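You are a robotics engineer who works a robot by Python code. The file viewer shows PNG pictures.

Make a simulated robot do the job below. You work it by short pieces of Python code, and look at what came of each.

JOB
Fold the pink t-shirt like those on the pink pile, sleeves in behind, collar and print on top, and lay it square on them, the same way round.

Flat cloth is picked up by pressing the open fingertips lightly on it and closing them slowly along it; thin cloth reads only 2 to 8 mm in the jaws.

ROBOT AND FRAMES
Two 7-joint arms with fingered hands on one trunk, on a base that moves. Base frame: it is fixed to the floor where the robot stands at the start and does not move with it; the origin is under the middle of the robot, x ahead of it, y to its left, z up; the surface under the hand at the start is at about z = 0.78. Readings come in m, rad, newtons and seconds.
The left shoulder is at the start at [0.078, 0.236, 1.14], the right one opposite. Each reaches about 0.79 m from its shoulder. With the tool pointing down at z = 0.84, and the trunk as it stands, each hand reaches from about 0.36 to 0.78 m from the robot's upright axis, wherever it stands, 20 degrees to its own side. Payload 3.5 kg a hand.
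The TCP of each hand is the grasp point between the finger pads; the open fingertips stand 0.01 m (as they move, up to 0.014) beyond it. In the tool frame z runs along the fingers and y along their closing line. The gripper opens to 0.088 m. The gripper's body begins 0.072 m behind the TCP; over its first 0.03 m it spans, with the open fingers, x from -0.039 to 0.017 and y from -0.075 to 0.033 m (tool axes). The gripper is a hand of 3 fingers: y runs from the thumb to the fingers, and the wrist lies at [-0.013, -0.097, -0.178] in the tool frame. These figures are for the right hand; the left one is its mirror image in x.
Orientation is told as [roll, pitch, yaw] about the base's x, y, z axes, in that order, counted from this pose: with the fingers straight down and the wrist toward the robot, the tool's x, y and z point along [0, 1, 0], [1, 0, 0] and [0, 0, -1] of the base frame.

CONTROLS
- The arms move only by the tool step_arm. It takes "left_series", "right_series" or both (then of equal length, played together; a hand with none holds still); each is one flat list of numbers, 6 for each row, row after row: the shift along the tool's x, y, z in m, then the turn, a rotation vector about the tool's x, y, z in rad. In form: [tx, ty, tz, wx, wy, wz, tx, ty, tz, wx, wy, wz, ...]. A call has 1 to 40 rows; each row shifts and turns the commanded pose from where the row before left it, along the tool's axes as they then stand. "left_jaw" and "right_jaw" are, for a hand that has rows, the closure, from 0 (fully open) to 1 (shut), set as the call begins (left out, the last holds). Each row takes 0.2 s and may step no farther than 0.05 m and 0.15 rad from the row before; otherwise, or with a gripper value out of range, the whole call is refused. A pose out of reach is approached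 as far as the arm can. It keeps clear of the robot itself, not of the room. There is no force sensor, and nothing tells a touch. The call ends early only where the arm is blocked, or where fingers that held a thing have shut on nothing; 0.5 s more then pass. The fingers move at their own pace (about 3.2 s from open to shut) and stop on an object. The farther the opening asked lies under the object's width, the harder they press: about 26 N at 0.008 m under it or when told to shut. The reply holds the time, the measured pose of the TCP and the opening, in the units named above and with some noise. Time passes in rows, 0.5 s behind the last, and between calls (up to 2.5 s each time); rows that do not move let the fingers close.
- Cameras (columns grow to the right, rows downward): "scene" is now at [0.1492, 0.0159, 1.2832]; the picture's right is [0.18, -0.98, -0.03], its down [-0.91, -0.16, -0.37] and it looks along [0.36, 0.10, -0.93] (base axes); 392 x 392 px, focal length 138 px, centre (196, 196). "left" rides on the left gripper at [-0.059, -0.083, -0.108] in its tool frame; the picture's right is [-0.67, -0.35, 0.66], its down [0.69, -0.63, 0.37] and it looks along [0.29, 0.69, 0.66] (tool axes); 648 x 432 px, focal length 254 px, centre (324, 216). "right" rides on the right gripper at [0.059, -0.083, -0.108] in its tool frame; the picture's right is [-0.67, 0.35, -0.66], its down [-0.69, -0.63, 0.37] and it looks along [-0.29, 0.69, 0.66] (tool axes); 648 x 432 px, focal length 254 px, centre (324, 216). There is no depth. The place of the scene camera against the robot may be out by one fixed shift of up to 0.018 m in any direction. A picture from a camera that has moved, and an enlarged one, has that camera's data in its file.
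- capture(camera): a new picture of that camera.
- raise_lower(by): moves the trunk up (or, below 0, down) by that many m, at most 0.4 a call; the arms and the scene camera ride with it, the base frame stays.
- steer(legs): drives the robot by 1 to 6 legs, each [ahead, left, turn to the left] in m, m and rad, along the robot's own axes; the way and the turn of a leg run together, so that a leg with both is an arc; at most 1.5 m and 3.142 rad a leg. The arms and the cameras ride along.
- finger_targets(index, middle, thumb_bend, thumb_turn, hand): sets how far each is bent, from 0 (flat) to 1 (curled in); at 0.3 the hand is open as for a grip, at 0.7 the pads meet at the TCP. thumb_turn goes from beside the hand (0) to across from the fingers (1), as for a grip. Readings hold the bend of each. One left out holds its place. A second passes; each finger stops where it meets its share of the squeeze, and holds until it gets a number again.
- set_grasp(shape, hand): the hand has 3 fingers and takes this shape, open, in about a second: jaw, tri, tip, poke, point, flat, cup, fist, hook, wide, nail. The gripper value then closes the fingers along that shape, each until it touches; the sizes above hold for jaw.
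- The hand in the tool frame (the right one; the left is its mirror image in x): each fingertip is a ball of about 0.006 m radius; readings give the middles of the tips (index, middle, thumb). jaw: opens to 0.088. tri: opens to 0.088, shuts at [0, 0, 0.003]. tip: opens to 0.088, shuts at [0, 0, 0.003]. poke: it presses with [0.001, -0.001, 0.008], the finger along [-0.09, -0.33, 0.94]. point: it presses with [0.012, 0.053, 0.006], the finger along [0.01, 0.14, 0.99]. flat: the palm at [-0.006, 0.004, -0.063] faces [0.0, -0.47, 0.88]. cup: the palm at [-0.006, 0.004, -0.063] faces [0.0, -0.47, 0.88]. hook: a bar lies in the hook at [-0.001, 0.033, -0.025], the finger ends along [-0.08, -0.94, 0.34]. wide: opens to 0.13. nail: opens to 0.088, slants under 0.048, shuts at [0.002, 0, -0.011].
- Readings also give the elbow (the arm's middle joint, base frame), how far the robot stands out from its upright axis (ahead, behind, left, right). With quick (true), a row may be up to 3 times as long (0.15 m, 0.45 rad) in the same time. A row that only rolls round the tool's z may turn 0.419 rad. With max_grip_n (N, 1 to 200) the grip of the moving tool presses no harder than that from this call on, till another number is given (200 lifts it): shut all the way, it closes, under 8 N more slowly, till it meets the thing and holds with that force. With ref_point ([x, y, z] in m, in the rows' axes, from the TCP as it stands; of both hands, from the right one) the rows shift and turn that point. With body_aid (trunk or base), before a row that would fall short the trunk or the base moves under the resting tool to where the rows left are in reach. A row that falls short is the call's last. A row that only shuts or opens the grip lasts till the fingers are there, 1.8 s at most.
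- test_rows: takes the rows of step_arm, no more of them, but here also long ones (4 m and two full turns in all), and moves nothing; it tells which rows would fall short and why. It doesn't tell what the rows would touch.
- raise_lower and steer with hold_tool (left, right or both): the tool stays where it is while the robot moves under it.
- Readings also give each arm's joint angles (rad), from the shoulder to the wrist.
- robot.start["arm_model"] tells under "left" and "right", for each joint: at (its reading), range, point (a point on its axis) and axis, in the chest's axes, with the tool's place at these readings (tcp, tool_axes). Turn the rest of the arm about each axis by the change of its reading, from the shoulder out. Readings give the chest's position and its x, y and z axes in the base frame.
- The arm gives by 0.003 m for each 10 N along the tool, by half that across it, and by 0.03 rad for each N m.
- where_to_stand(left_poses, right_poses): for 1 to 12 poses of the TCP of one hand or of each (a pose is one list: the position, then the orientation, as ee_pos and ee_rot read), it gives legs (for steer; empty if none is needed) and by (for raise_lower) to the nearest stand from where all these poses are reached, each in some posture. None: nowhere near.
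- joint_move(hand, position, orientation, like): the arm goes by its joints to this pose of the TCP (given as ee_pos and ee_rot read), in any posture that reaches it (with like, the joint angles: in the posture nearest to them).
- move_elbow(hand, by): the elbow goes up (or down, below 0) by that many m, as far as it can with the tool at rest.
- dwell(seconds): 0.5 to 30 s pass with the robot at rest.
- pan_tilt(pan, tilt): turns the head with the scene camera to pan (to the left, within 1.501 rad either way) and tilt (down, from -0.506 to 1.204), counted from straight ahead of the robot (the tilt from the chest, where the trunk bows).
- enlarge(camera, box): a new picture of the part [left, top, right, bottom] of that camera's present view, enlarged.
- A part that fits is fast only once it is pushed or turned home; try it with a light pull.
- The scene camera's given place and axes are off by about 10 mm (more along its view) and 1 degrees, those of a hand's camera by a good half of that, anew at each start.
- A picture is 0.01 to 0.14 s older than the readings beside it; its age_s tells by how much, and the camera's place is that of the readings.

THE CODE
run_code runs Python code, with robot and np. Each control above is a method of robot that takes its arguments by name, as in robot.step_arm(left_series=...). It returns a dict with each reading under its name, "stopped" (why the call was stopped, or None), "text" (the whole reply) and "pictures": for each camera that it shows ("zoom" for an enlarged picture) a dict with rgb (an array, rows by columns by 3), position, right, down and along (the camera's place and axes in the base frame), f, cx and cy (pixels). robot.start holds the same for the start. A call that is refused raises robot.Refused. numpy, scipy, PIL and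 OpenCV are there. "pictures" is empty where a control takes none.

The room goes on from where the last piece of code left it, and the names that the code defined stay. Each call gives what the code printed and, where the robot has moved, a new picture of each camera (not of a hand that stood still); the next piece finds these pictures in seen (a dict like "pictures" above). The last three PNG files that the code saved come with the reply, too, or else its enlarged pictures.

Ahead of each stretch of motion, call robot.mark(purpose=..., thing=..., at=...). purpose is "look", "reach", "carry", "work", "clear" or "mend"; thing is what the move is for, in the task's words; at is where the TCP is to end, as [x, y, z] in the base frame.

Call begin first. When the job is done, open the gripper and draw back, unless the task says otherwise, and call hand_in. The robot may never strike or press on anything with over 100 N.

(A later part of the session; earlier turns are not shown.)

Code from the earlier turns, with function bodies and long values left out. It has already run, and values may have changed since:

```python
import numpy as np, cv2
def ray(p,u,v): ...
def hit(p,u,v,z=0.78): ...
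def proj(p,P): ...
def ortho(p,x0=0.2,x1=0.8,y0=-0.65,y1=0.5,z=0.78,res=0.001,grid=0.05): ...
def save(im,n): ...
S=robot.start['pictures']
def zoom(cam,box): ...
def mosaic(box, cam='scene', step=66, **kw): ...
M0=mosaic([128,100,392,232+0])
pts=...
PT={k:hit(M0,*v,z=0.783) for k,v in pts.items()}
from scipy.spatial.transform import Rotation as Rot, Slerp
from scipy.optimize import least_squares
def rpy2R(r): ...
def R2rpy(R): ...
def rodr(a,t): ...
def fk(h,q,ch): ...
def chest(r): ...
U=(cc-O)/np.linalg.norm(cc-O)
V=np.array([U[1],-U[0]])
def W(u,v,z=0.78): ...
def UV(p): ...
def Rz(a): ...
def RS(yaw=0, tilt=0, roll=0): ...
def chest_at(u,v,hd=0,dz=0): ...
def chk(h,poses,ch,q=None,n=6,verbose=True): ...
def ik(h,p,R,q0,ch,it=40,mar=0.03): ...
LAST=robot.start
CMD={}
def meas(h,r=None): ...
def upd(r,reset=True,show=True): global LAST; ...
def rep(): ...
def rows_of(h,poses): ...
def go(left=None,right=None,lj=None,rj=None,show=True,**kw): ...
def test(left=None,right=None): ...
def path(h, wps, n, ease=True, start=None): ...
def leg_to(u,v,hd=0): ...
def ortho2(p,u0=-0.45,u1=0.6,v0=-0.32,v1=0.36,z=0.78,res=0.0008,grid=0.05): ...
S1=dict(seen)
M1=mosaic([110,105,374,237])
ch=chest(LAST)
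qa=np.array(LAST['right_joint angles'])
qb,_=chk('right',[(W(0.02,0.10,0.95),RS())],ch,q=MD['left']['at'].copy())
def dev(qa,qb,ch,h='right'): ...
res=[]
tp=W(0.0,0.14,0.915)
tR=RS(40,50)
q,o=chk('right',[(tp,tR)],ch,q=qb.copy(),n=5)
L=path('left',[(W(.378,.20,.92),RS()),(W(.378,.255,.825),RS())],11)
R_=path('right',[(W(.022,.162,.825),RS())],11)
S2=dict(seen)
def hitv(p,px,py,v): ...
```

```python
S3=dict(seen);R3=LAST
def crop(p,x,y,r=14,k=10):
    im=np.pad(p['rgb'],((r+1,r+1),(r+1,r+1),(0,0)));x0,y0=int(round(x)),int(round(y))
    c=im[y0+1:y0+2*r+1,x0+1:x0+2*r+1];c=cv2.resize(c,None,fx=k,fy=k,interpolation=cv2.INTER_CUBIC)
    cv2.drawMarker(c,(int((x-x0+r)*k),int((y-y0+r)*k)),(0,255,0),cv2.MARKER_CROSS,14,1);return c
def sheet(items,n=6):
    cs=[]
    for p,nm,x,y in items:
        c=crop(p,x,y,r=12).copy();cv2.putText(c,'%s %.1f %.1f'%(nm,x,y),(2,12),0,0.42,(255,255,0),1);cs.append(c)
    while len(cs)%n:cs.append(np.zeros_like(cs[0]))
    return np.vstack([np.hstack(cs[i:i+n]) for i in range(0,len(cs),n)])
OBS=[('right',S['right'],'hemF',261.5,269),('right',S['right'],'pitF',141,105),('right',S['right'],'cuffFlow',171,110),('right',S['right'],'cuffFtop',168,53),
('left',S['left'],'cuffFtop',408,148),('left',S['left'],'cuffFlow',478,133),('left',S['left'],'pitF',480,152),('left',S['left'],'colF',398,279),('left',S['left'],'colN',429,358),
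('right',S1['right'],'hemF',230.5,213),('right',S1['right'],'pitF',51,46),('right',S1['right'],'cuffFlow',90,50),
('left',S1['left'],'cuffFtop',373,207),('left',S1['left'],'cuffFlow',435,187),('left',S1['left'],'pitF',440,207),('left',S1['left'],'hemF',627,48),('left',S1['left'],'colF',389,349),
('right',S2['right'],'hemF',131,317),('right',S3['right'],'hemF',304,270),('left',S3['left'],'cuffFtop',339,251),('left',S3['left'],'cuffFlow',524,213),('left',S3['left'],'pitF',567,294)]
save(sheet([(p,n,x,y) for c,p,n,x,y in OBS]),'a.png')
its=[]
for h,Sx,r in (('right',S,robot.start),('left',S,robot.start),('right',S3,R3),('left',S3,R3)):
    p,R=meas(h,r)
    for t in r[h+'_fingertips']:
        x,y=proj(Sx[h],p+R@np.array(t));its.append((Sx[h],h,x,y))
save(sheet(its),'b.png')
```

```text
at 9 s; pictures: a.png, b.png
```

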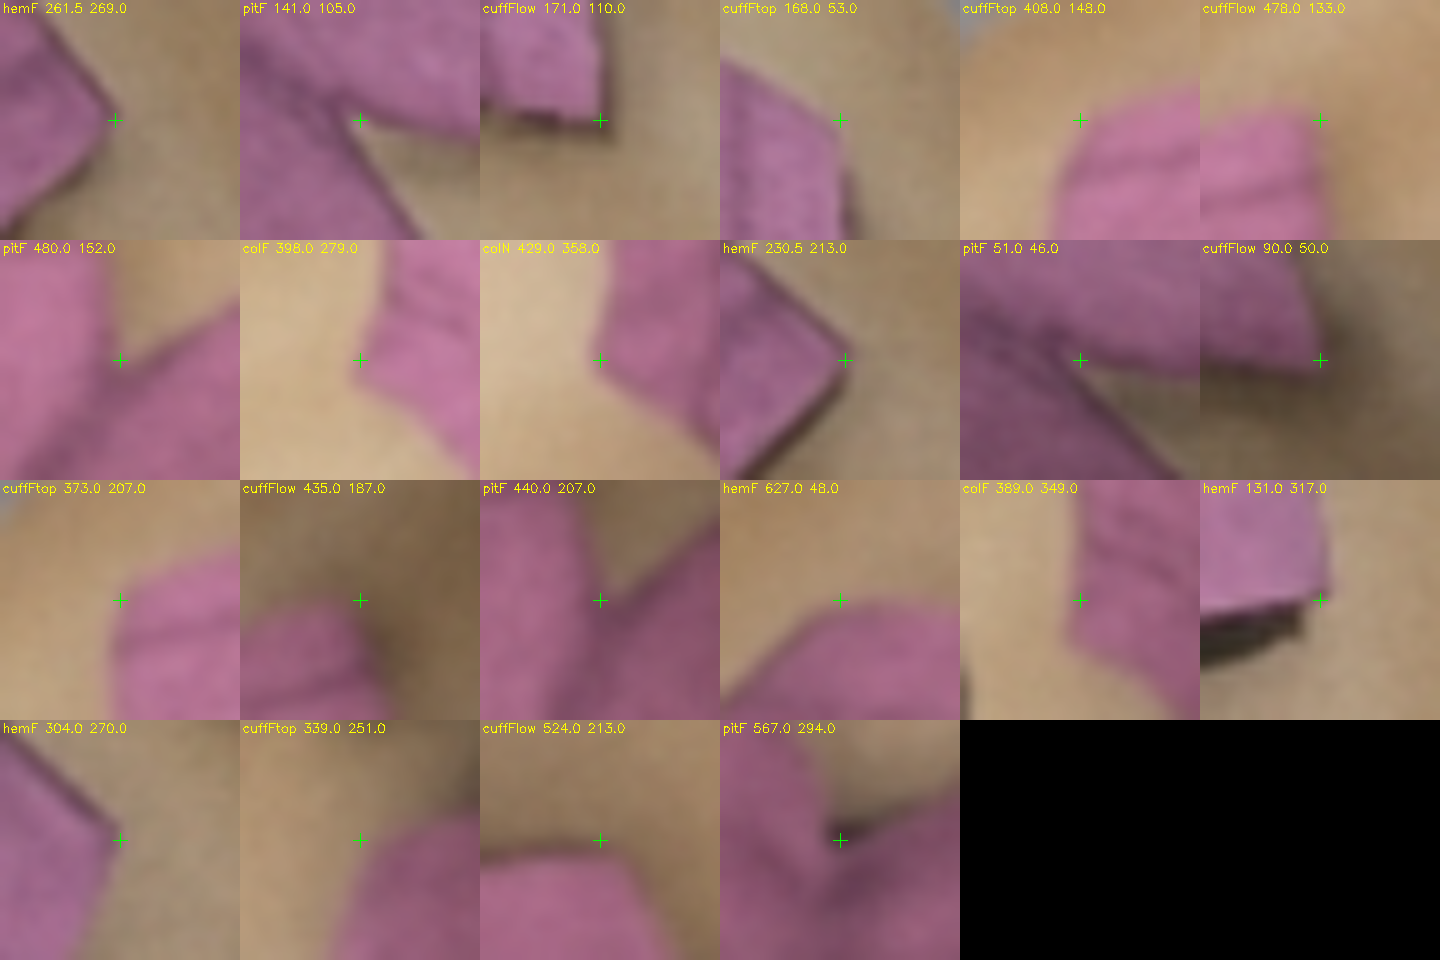

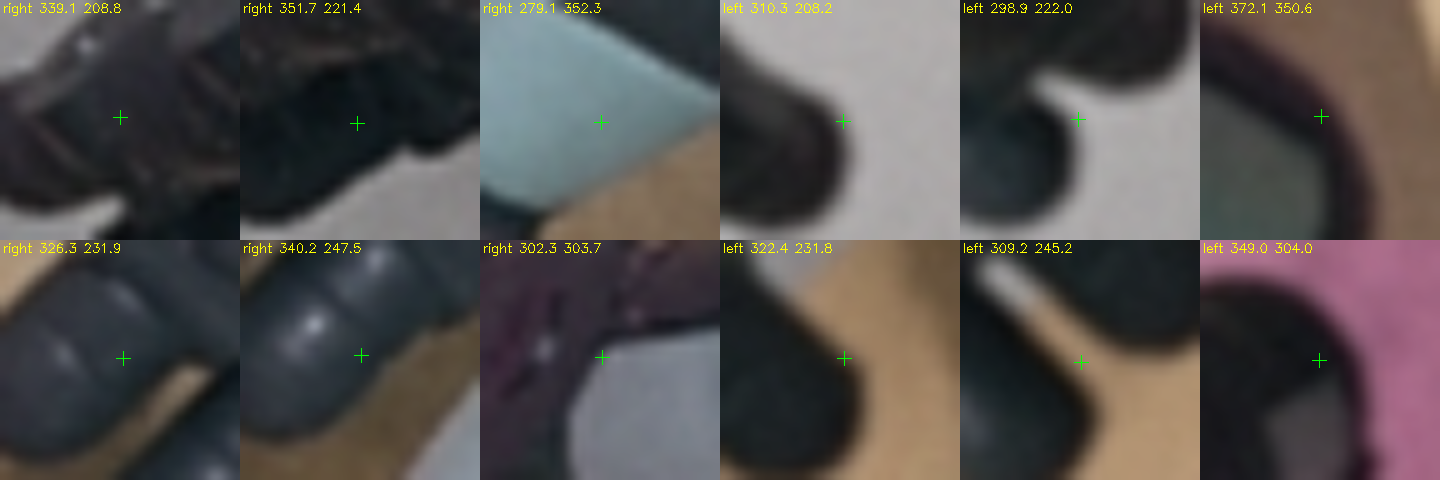

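```python
OBS=[('right',S['right'],'hemF',261.3,268.8),('right',S['right'],'pitF',138.8,104),('right',S['right'],'cuffFlow',171.5,110),('right',S['right'],'cuffFtop',168,54),
('left',S['left'],'cuffFtop',408,148),('left',S['left'],'cuffFlow',477.3,132),('left',S['left'],'pitF',479.8,153.3),('left',S['left'],'colF',397,281),('left',S['left'],'colN',428,359),
('right',S1['right'],'hemF',231.3,212.7),('right',S1['right'],'pitF',49,45.6),('right',S1['right'],'cuffFlow',90.3,51.3),
('left',S1['left'],'cuffFtop',373,206.5),('left',S1['left'],'cuffFlow',433.7,187),('left',S1['left'],'pitF',440.3,208.7),('left',S1['left'],'hemF',626,48.3),('left',S1['left'],'colF',387.5,353),
('right',S2['right'],'hemF',132,316.3),('right',S3['right'],'hemF',304,269),('left',S3['left'],'cuffFtop',340.5,250.5),('left',S3['left'],'cuffFlow',525.3,214),('left',S3['left'],'pitF',566,295)]
for k,v in pts.items():OBS.append(('scene',M0,k,*v))
for k,v in dict(hemF=(859,212),hemN=(847,677),pitF=(484,168),pitN=(371,601),cuffFlow=(509,133),cuffFtop=(409,69),cuffNlow=(381,658),cuffNtop=(194,730),colF=(184,260),colN=(132,386),shF=(277,172),shN=(143,516)).items():OBS.append(('scene',M1,k,*v))
FOBS=[]
for h,Sx,r,pp in (('right',S,robot.start,[(331.5,211),(343,224.5)]),('left',S,robot.start,[(303,212),(291,225)]),('right',S3,R3,[(318.5,234.5),(332,248.5),(290,304)]),('left',S3,R3,[(316,236),(302,250),(342,308)])):
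    p,R=meas(h,r)
    for i,xy in enumerate(pp):FOBS.append((h,Sx[h],p+R@np.array(r[h+'_fingertips'][i]),xy,1.5 if i<2 else 4))
def corr(p,c):
    A=np.stack([p['right'],p['down'],p['along']],1);A2=A@Rot.from_rotvec(c[3:]).as_matrix()
    q=dict(p);q['position']=p['position']+A@c[:3];q['right'],q['down'],q['along']=A2.T;return q
names=list(PT);ci={'scene':0,'left':6,'right':12}
def resid(x):
    r=[];z=x[18];P={n:np.r_[x[19+2*i:21+2*i],z] for i,n in enumerate(names)}
    for c,p,n,u,v in OBS:r+=list((proj(corr(p,x[ci[c]:ci[c]+6]),P[n])-[u,v])/(2.0 if c=='scene' else 1.0))
    for c,p,X,xy,s in FOBS:r+=list((proj(corr(p,x[ci[c]:ci[c]+6]),X)-xy)/s)
    r+=list(x[0:3]/0.01)+list(x[3:6]/0.015)
    for o in (6,12):r+=list(x[o:o+3]/0.004)+list(x[o+3:o+6]/0.009)
    return np.array(r)
x0=np.r_[np.zeros(18),0.783,np.concatenate([PT[n][:2] for n in names])]
sol=least_squares(resid,x0);x=sol.x;cov=np.linalg.inv(sol.jac.T@sol.jac)
print('rms',np.sqrt(np.mean(sol.fun**2)),'z',x[18],np.sqrt(cov[18,18]))
CAL={c:x[o:o+6] for c,o in ci.items()};print({k:v.round(4) for k,v in CAL.items()})
for i,n in enumerate(names):print(n,UV(x[19+2*i:21+2*i]).round(4))
print(sol.fun.round(1))
```

```text
rms 0.6225616345955085 z 0.7832486999529215 0.0012964266771712711
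{'scene': array([ 0.0065, -0.0043,  0.0095,  0.0023, -0.0049, -0.0008]), 'left': array([ 0.0031, -0.0045,  0.0002, -0.0123,  0.0098,  0.0063]), 'right': array([ 0.0054, -0.0009, -0.0071,  0.0046, -0.    , -0.006 ])}
hemF [0.0046 0.1858]
hemN [ 0.0009 -0.1757]
pitF [0.2978 0.189 ]
pitN [ 0.2958 -0.1791]
cuffFlow [0.2811 0.2254]
cuffFtop [0.3803 0.288 ]
cuffNlow [ 0.2803 -0.214 ]
cuffNtop [ 0.3818 -0.277 ]
colF [0.5052 0.0633]
colN [ 0.5061 -0.0512]
shF [0.4597 0.1613]
shN [ 0.462  -0.1481]
[ 0.6  0.   0.3  0.1 -0.7  0.5 -0.2 -0.4  0.6 -0.1 -0.2  0.4 -0.2 -0.6
 -0.1  0.1 -0.2  0.3 -0.1 -0.6 -0.1 -0.6  0.5  0.4  0.9 -0.7  0.6  0.4
  0.6 -1.4 -0.4  0.7  0.1  0.5 -0.2  0.5  0.5  0.3 -0.9  0.5 -0.6  0.
  0.6 -0.1 -0.1 -0.2  0.5 -0.2 -1.6 -1.8  0.5 -0.4  0.7 -0.2  1.  -0.5
  0.3 -0.6  0.9 -0.5  0.1 -0.8  0.7 -0.1 -0.5  0.4  0.7 -0.6 -0.7  0.9
 -0.5  0.3 -1.4 -0.2 -0.4  0.5  0.5  1.7  0.2  0.5 -0.2  0.6 -0.7  0.7
  0.4  0.1 -0.3  0.   0.4 -0.5 -0.5  0.7 -0.2  0.3  0.4 -0.6  0.3 -0.3
  0.8  0.2 -0.3 -0.5 -0.4  0.2  0.7 -0.5 -0.5 -0.2  0.1 -0.6 -0.3  0.3
  0.7 -0.4  1.   0.2 -0.3 -0.1  0.8 -1.1  0.  -1.4  1.1  0.7  1.3 -0.2
 -1.8  0.5 -0.  -0.7]
at 9 s; pictures: none, as the robot has not moved
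```

```python
def C(p,cam): return corr(p,CAL[cam])
for h in CMD: CMD[h]=(meas(h)[0],CMD[h][1])
L=path('left',[(W(.370,.25,.80),RS()),(W(.370,.25,.789),RS())],5)
R_=path('right',[(W(.028,.158,.80),RS()),(W(.028,.158,.789),RS())],5)
go(L,R_)
def hz(r=110):
    ims=[]
    for c in ('left','right'):
        z=zoom(c,[324-r,270-r,324+r,270+r]);ims.append(cv2.resize(z['rgb'],(640,640),interpolation=cv2.INTER_CUBIC))
    save(np.hstack(ims),'h.png')
hz()
```

```text
left uv [0.37   0.2497] z 0.7916 m-c [-0.3  0.   2.6] rpy [-0.1 -0.1 -0.1] gap 0.037 q [ 1.2   0.5  -0.81  0.71  1.04 -0.98  0.72] 
    tips [[-0.0049, 0.0246, 0.0029], [0.0082, 0.0245, 0.0029], [0.0, -0.0256, 0.0022]] [0.53, 0.54, 0.53, 1.0]
right uv [0.0283 0.157 ] z 0.791 m-c [-0.9  0.6  2. ] rpy [ 0.1 -0.3  0.2] gap 0.0374 q [ 1.02  0.55 -0.85  1.35  0.87 -1.37  1.3 ] 
    tips [[0.0052, 0.0245, 0.0033], [-0.0088, 0.0231, 0.003], [-0.0003, -0.025, 0.0018]] [0.53, 0.54, 0.52, 1.0]
t 9.9 robot [ 0.157 -0.473] -0.1 chest [0.0315, 0.0491, 1.1348]
at 10 s; pictures: scene, right, left, h.png
```

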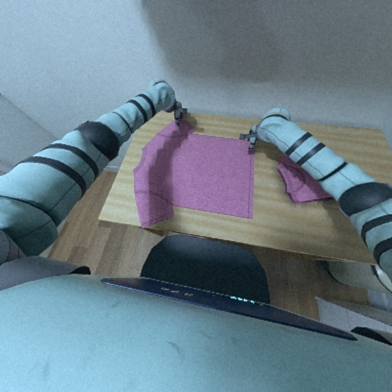

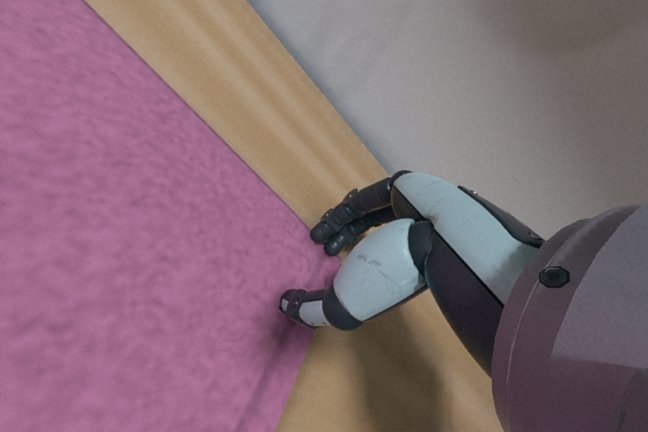

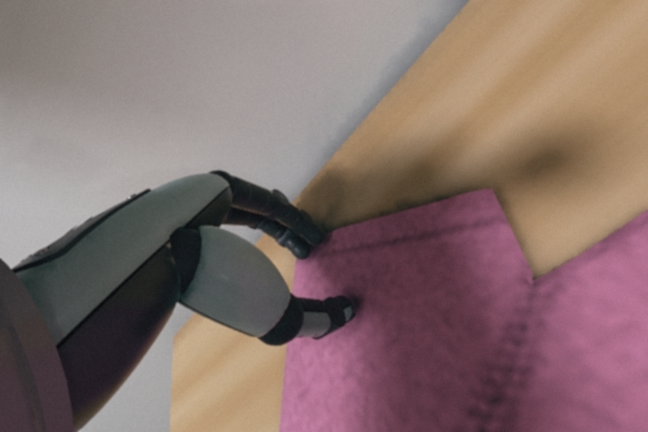

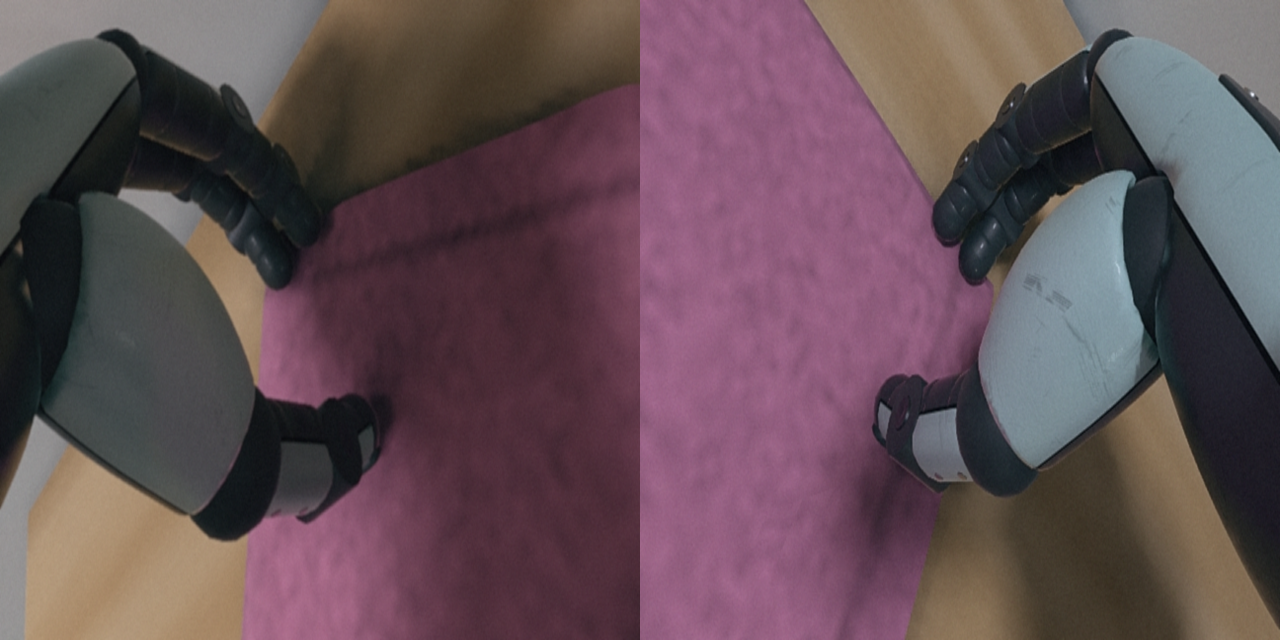

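```python
r=robot.capture(camera='left');print(r['text'])
```

```text
taken
at 10 s; pictures: none, as the robot has not moved
```

```python
def shift(h,du=0,dv=0,dz=0): p,R=CMD[h];return (p+np.r_[du*U+dv*V,dz],R)
go([shift('left',dz=-0.002)],[shift('right',dz=-0.002)])
hz(70)
```

```text
left uv [0.3695 0.2496] z 0.7917 m-c [-0.5 -0.4  4.7] rpy [-0.  -0.1 -0.1] gap 0.0354 q [ 1.21  0.49 -0.81  0.69  1.04 -0.98  0.71] 
    tips [[-0.0049, 0.0246, 0.0029], [0.0088, 0.0251, 0.0041], [0.0, -0.0233, 0.0029]] [0.53, 0.53, 0.56, 1.0]
right uv [0.0289 0.1571] z 0.7913 m-c [-0.7  1.1  4.3] rpy [ 0.1 -0.2  0.2] gap 0.0358 q [ 1.02  0.55 -0.85  1.34  0.87 -1.37  1.29] 
    tips [[0.0052, 0.0245, 0.0033], [-0.0088, 0.0231, 0.003], [0.0, -0.0247, 0.0031]] [0.53, 0.53, 0.55, 1.0]
t 11.1 robot [ 0.157 -0.473] -0.1 chest [0.03, 0.0494, 1.1348]
at 11 s; pictures: scene, h.png
```

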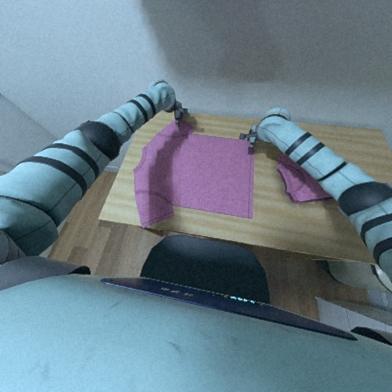

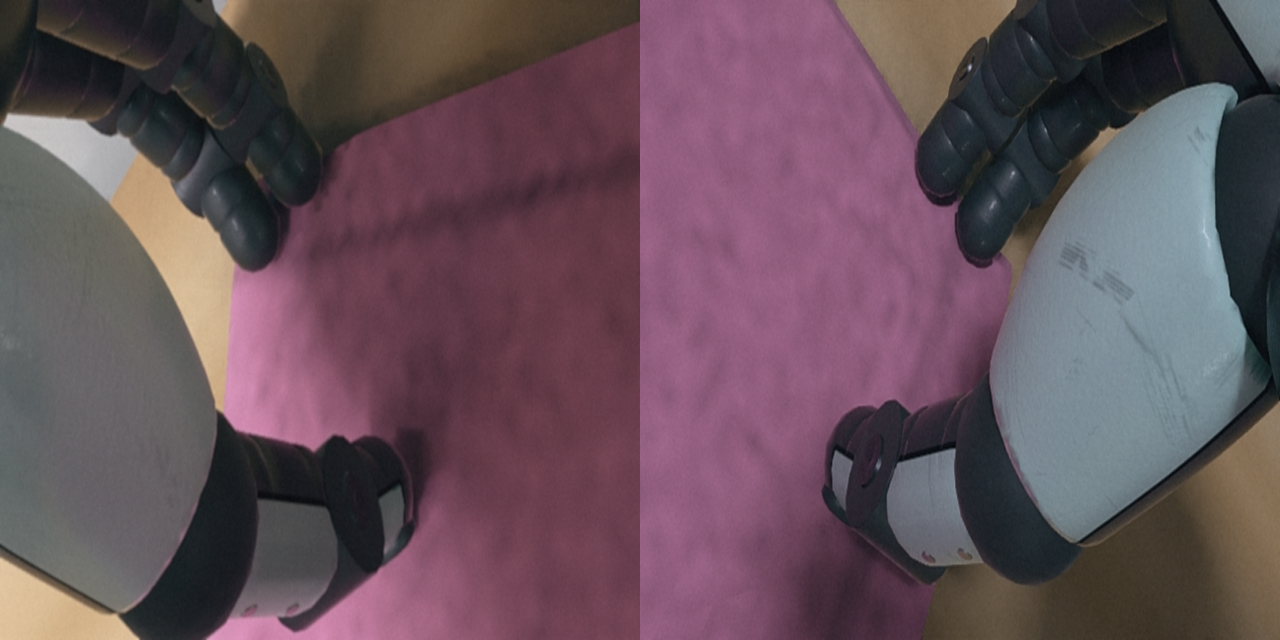

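```python
robot.mark(purpose='work',thing='pinch far sleeve and far hem corner of the pink t-shirt',at=list(CMD['left'][0]))
go([shift('left',dz=0.002)]*7,[shift('right',dz=0.002)]*7,lj=1.0,rj=1.0)
hz(90)
```

```text
left uv [0.3699 0.2492] z 0.7926 m-c [-0.8  0.   3.6] rpy [-0.  -0.1 -0.2] gap 0.0 q [ 1.2   0.5  -0.81  0.7   1.04 -0.98  0.72] 
    tips [[-0.0051, 0.0034, 0.0036], [0.0095, 0.0002, 0.0033], [0.0002, -0.0086, 0.0034]] [0.69, 0.71, 0.7, 1.0]
right uv [0.0287 0.157 ] z 0.7918 m-c [-0.8  1.   2.8] rpy [ 0.1 -0.2  0.2] gap 0.0 q [ 1.02  0.55 -0.85  1.35  0.87 -1.37  1.3 ] 
    tips [[0.0052, 0.0028, 0.0039], [-0.01, 0.0053, 0.003], [0.0001, -0.0127, 0.0028]] [0.7, 0.7, 0.68, 1.0]
t 13.0 robot [ 0.157 -0.473] -0.1 chest [0.0304, 0.0492, 1.1347]
at 13 s; pictures: scene, right, left, h.png
```

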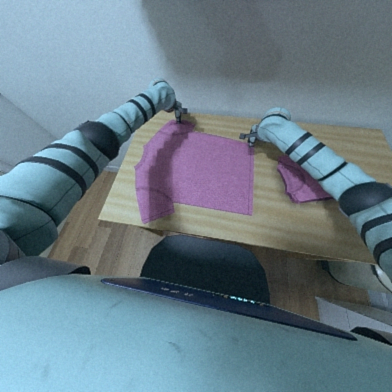

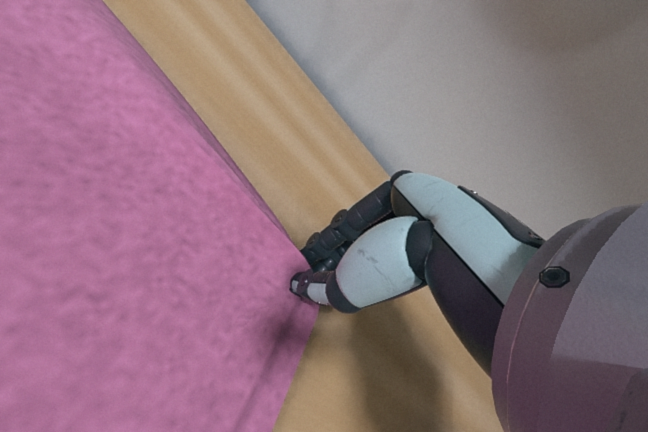

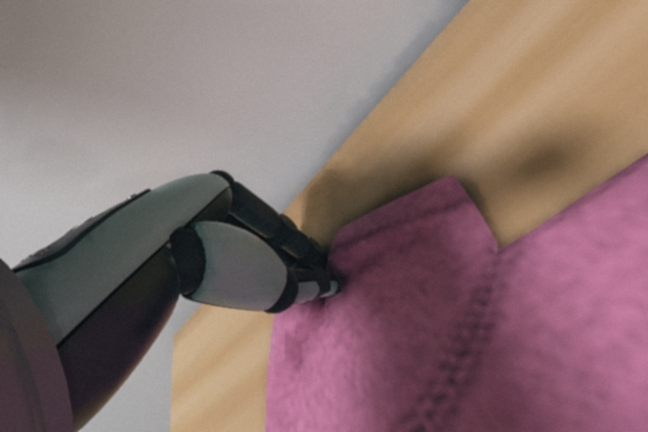

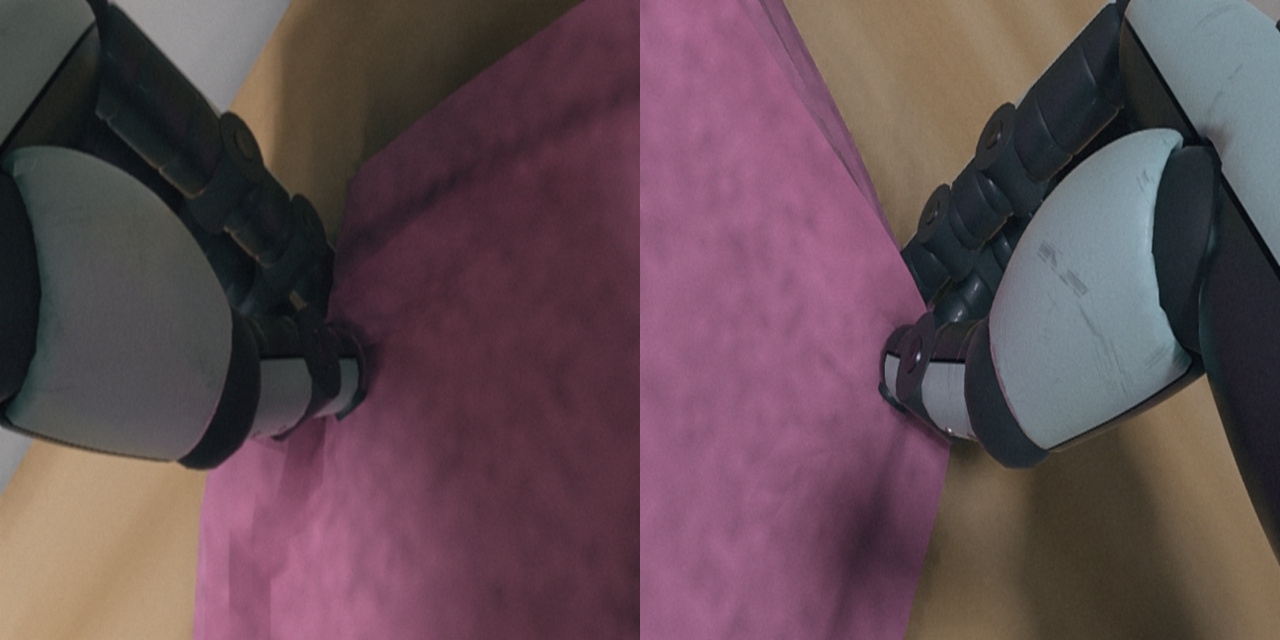

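```python
def look(box=(110,105,308,237),name='a.png',z=0.783,**kw):
    global MM
    MM=C(mosaic(list(box)),'scene');save(MM['rgb'],'m.png');save(ortho2(MM,z=z,**kw),name)
look(u0=-0.1,res=0.0007)
```

```text
at 14 s; pictures: m.png, a.png
```

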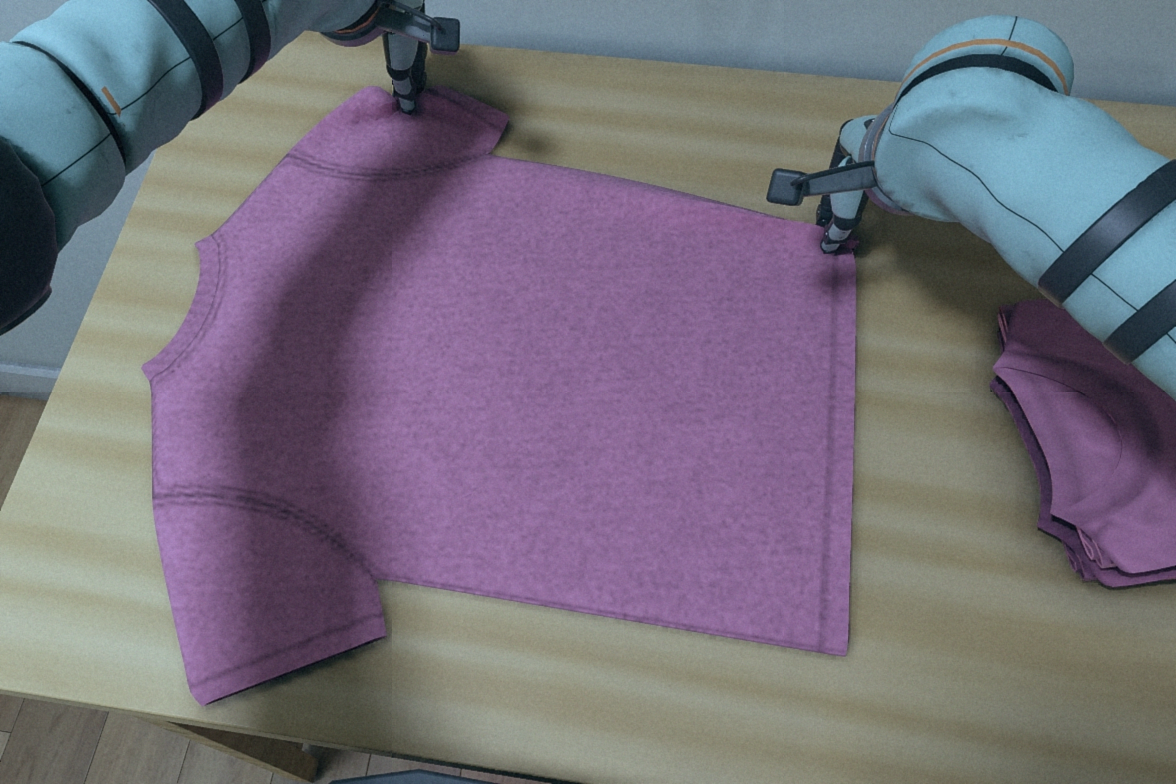

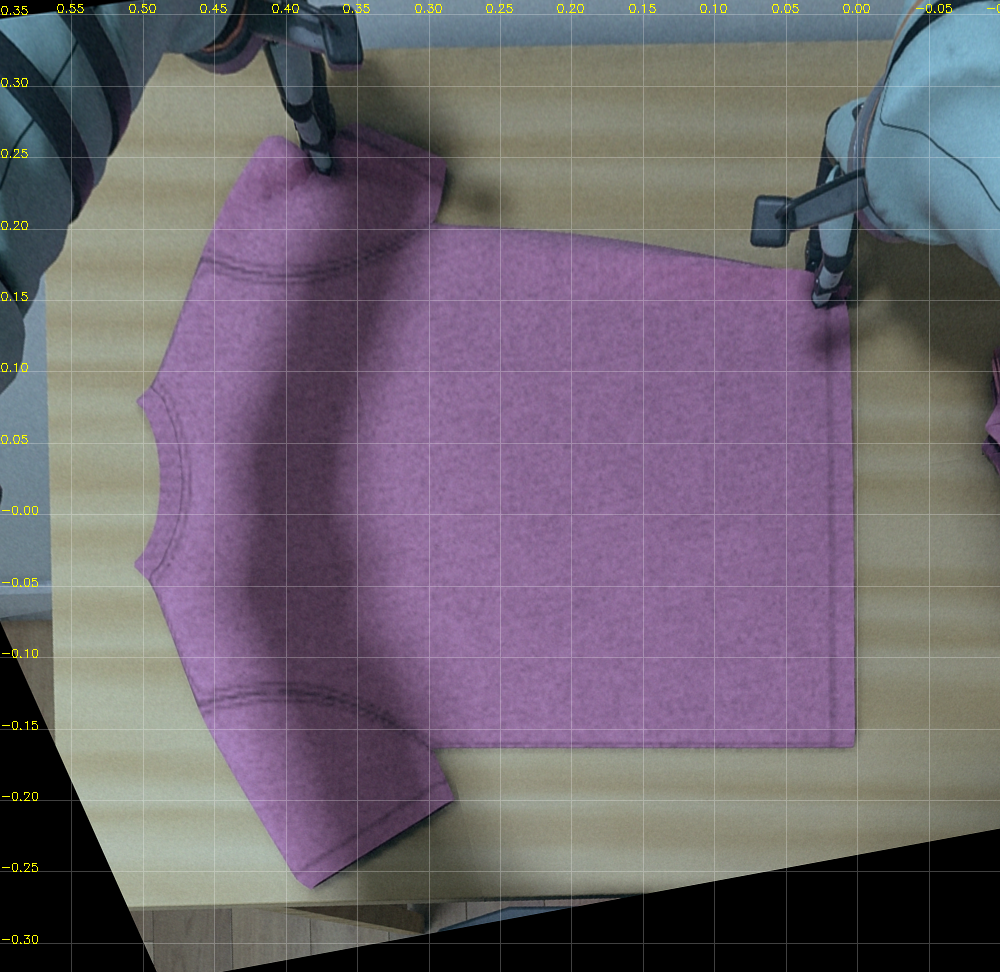

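```python
def tri(obs):
    A=np.zeros((3,3));b=np.zeros(3)
    for p,x,y in obs:
        d=ray(p,x,y);Q=np.eye(3)-np.outer(d,d);A+=Q;b+=Q@p['position']
    X=np.linalg.solve(A,b);return X,[np.linalg.norm(proj(p,X)-[x,y]).round(1) for p,x,y in obs]
c0,c1,cr=C(M0,'scene'),C(M1,'scene'),C(S1['right'],'right')
for n,a,b,c in (('red',(1268,505),(1243,338),(322.5,359)),('blue',(1246,541),(1233,376),(310,378)),('yel',(1240,578),(1236,412),(298.5,399)),('colF',(980,483),(992,369),(218,325.5)),('shF',(1025,420),(1018,303),(252,297))):
    X,e=tri([(c0,*a),(c1,*b),(cr,*c)]);print(n,UV(X).round(3),X[2].round(4),e)
save(ortho2(c1,u0=-0.45,u1=-0.03,v0=-0.15,v1=0.22,z=0.81,res=0.0004),'a.png')
```

```text
red [-0.231  0.085] 0.8151 [np.float64(1.5), np.float64(1.8), np.float64(0.9)]
blue [-0.221  0.055] 0.8147 [np.float64(0.3), np.float64(1.6), np.float64(0.6)]
yel [-0.217  0.026] 0.8161 [np.float64(2.8), np.float64(3.9), np.float64(2.4)]
colF [-0.077  0.042] 0.806 [np.float64(1.1), np.float64(2.6), np.float64(1.6)]
shF [-0.089  0.089] 0.8186 [np.float64(1.1), np.float64(2.1), np.float64(1.4)]
at 14 s; pictures: a.png
```

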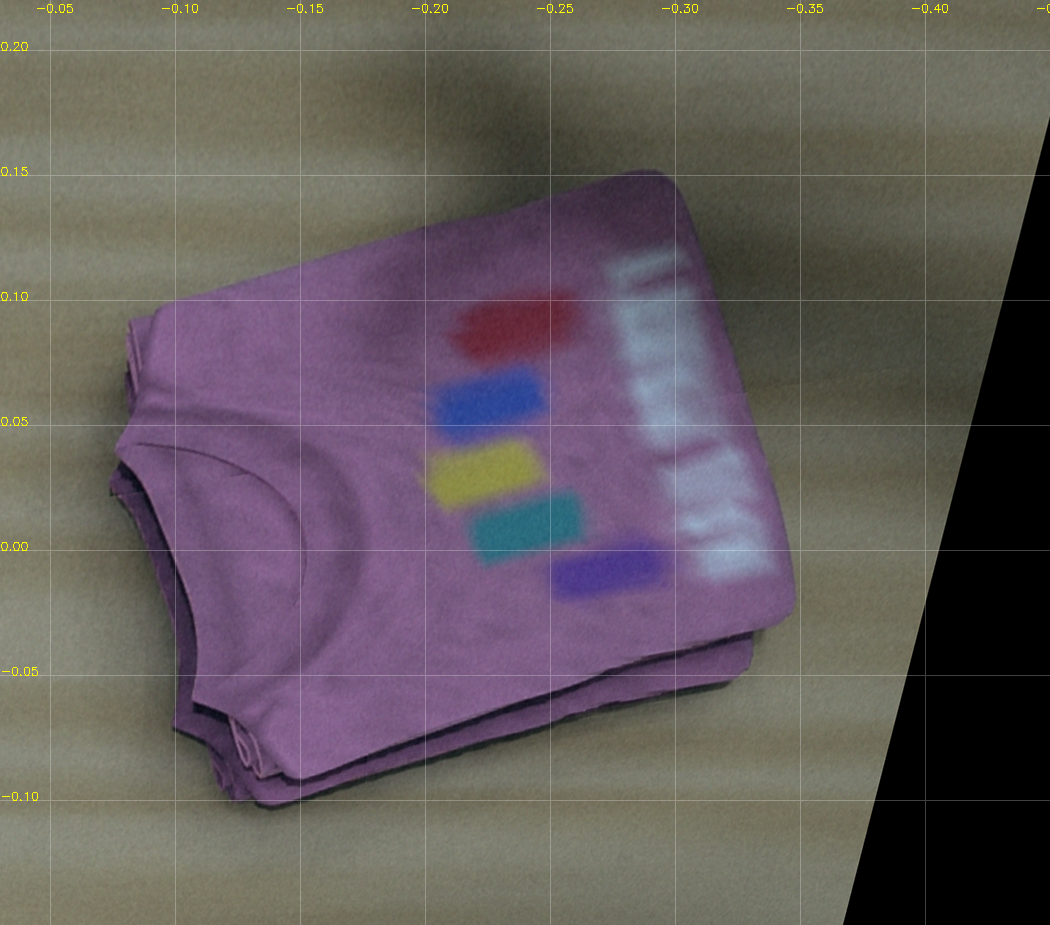

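```python
def arc(u,v0,v1,hgt,z0,z1,t0,t1,ss,yaw=0):
    out=[]
    for s in ss:
        a=np.pi*s;v=(v0+v1)/2+(v0-v1)/2*np.cos(a);z=z0+(z1-z0)*s+hgt*np.sin(a)
        out.append((W(u,v,z),RS(yaw,t0+(t1-t0)*s)))
    return out
ss=np.linspace(0,0.5,9)[1:]
L=arc(.370,.249,-.002,0.105,.792,.798,0,25,ss);R_=arc(.0287,.157,.088,0.036,.792,.798,0,25,ss)
robot.mark(purpose='work',thing='fold the far side and sleeve of the pink t-shirt in',at=list(W(.37,-.002,.798)))
go(L,R_)
look(box=(110,85,308,217),u0=-0.1,res=0.0007);hz(110)
```

```text
left uv [0.3703 0.1219] z 0.9009 m-c [-1.5  0.6  0.9] rpy [  0.1 -12.5   0.1] gap 0.0 q [ 0.89  0.95 -0.71  1.88  0.91 -1.45  1.42] 
    tips [[-0.0051, 0.0034, 0.0036], [0.0088, -0.0006, 0.0039], [-0.0002, -0.0072, 0.0024]] [0.7, 0.72, 0.7, 1.0]
right uv [0.0284 0.1213] z 0.8313 m-c [-1.3 -0.   0.3] rpy [ -0.1 -12.7   0.1] gap 0.0 q [ 0.9   0.65 -0.84  1.73  0.66 -1.48  1.52] 
    tips [[0.0049, 0.0016, 0.0033], [-0.0084, 0.0019, 0.0032], [-0.0012, -0.0087, 0.0019]] [0.7, 0.71, 0.68, 1.0]
t 15.9 robot [ 0.157 -0.473] -0.1 chest [0.0322, 0.0496, 1.1343]
at 17 s; pictures: scene, right, left, m.png, a.png, h.png
```

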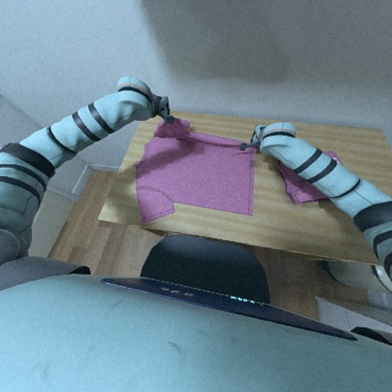

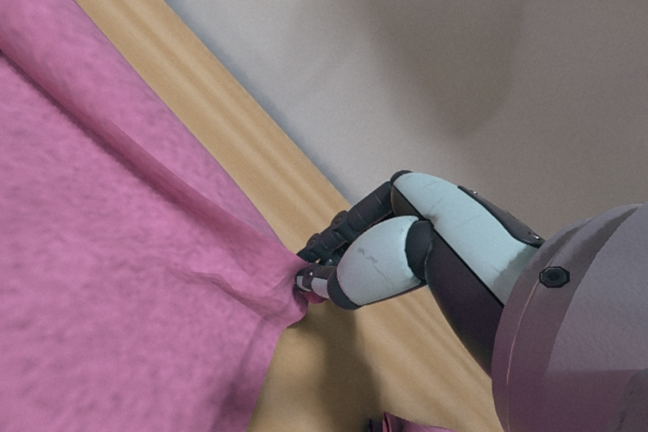

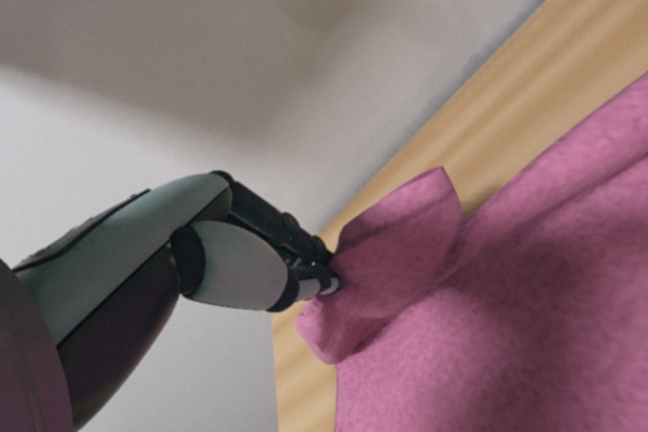

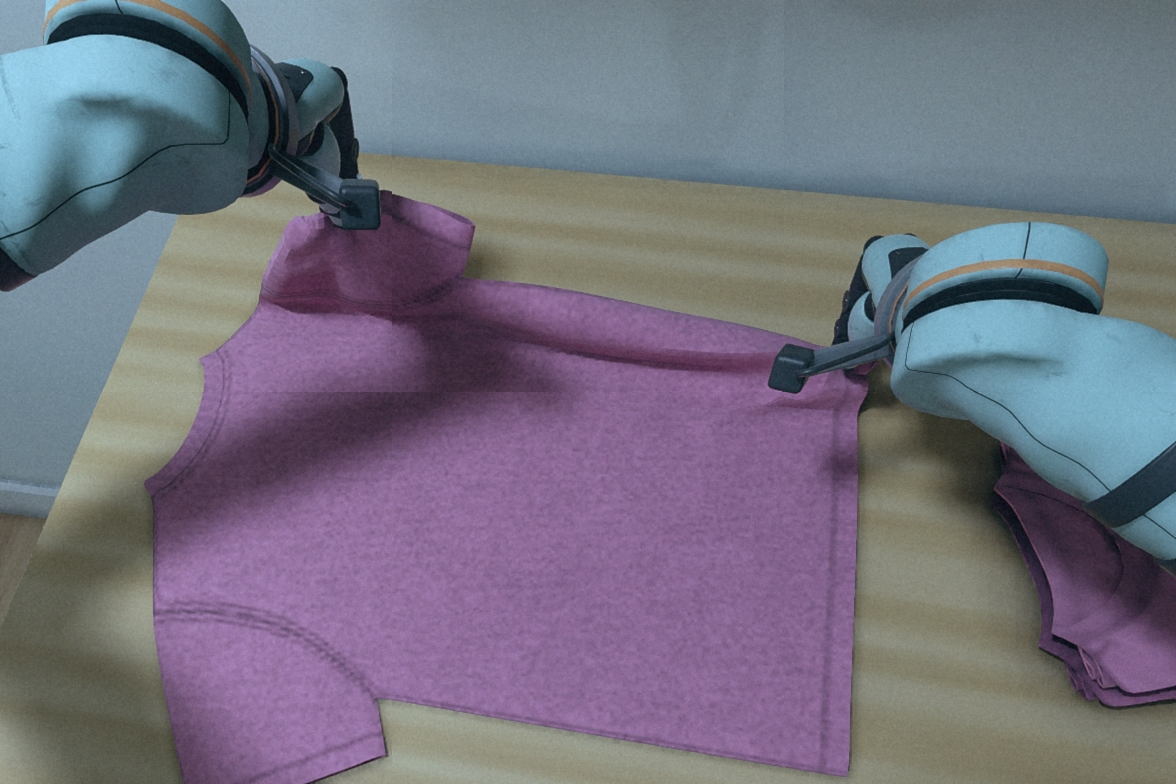

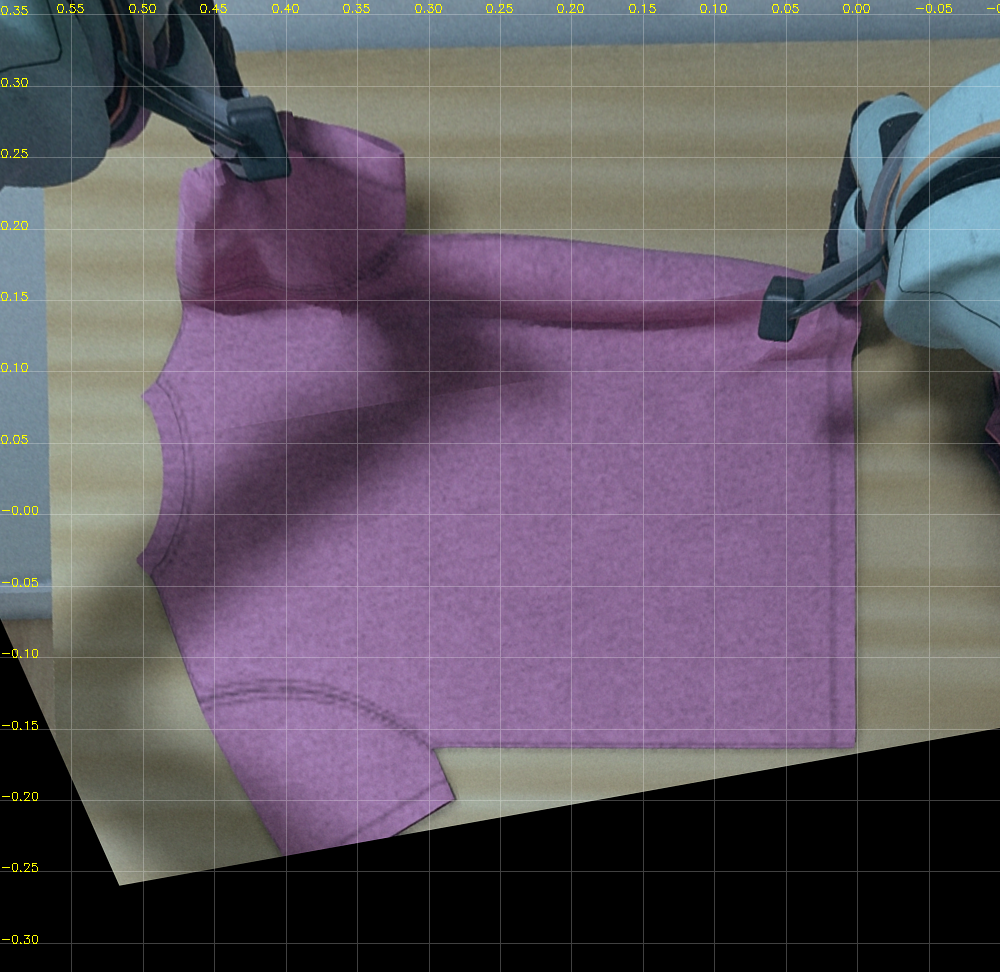

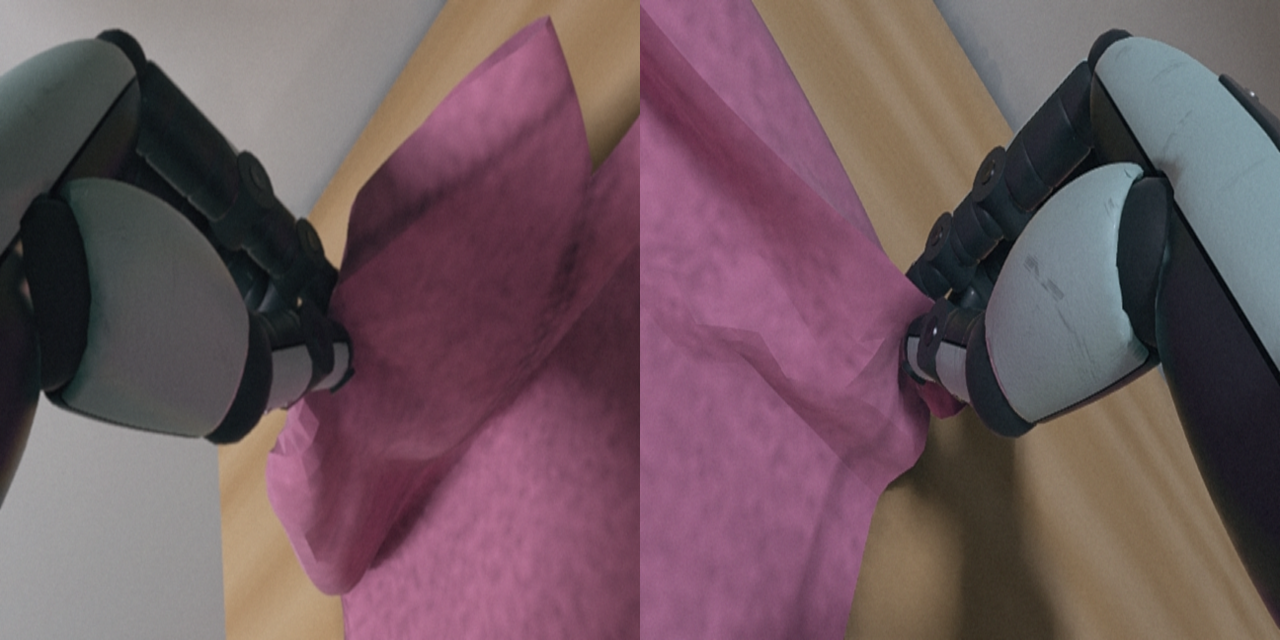

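```python
L=path('left',[(W(.372,.06,.888),RS(0,17)),(W(.374,.005,.835),RS(0,22))],7)
R_=path('right',[(W(.023,.092,.830),RS(0,17)),(W(.020,.068,.815),RS(0,22))],7)
go(L,R_)
look(box=(110,85,308,217),u0=-0.1,res=0.0007);hz(110)
```

```text
left uv [0.3745 0.0035] z 0.8354 m-c [-1.3  0.8  0.4] rpy [  0.  -21.6   0.1] gap 0.0 q [ 0.46  1.03 -0.74  2.27  0.37 -1.42  1.68] 
    tips [[-0.0051, 0.0034, 0.0036], [0.0088, -0.0006, 0.0039], [-0.0002, -0.0072, 0.0024]] [0.7, 0.72, 0.7, 1.0]
right uv [0.0198 0.0674] z 0.8149 m-c [-0.6 -0.  -0.1] rpy [ -0.  -22.1   0.2] gap 0.0 q [ 0.7   0.71 -0.89  1.96  0.33 -1.48  1.67] 
    tips [[0.0049, 0.0016, 0.0033], [-0.0084, 0.0019, 0.0032], [-0.0012, -0.0077, 0.002]] [0.7, 0.71, 0.68, 1.0]
t 18.6 robot [ 0.157 -0.473] -0.1 chest [0.0317, 0.0495, 1.1344]
at 19 s; pictures: scene, right, left, m.png, a.png, h.png
```

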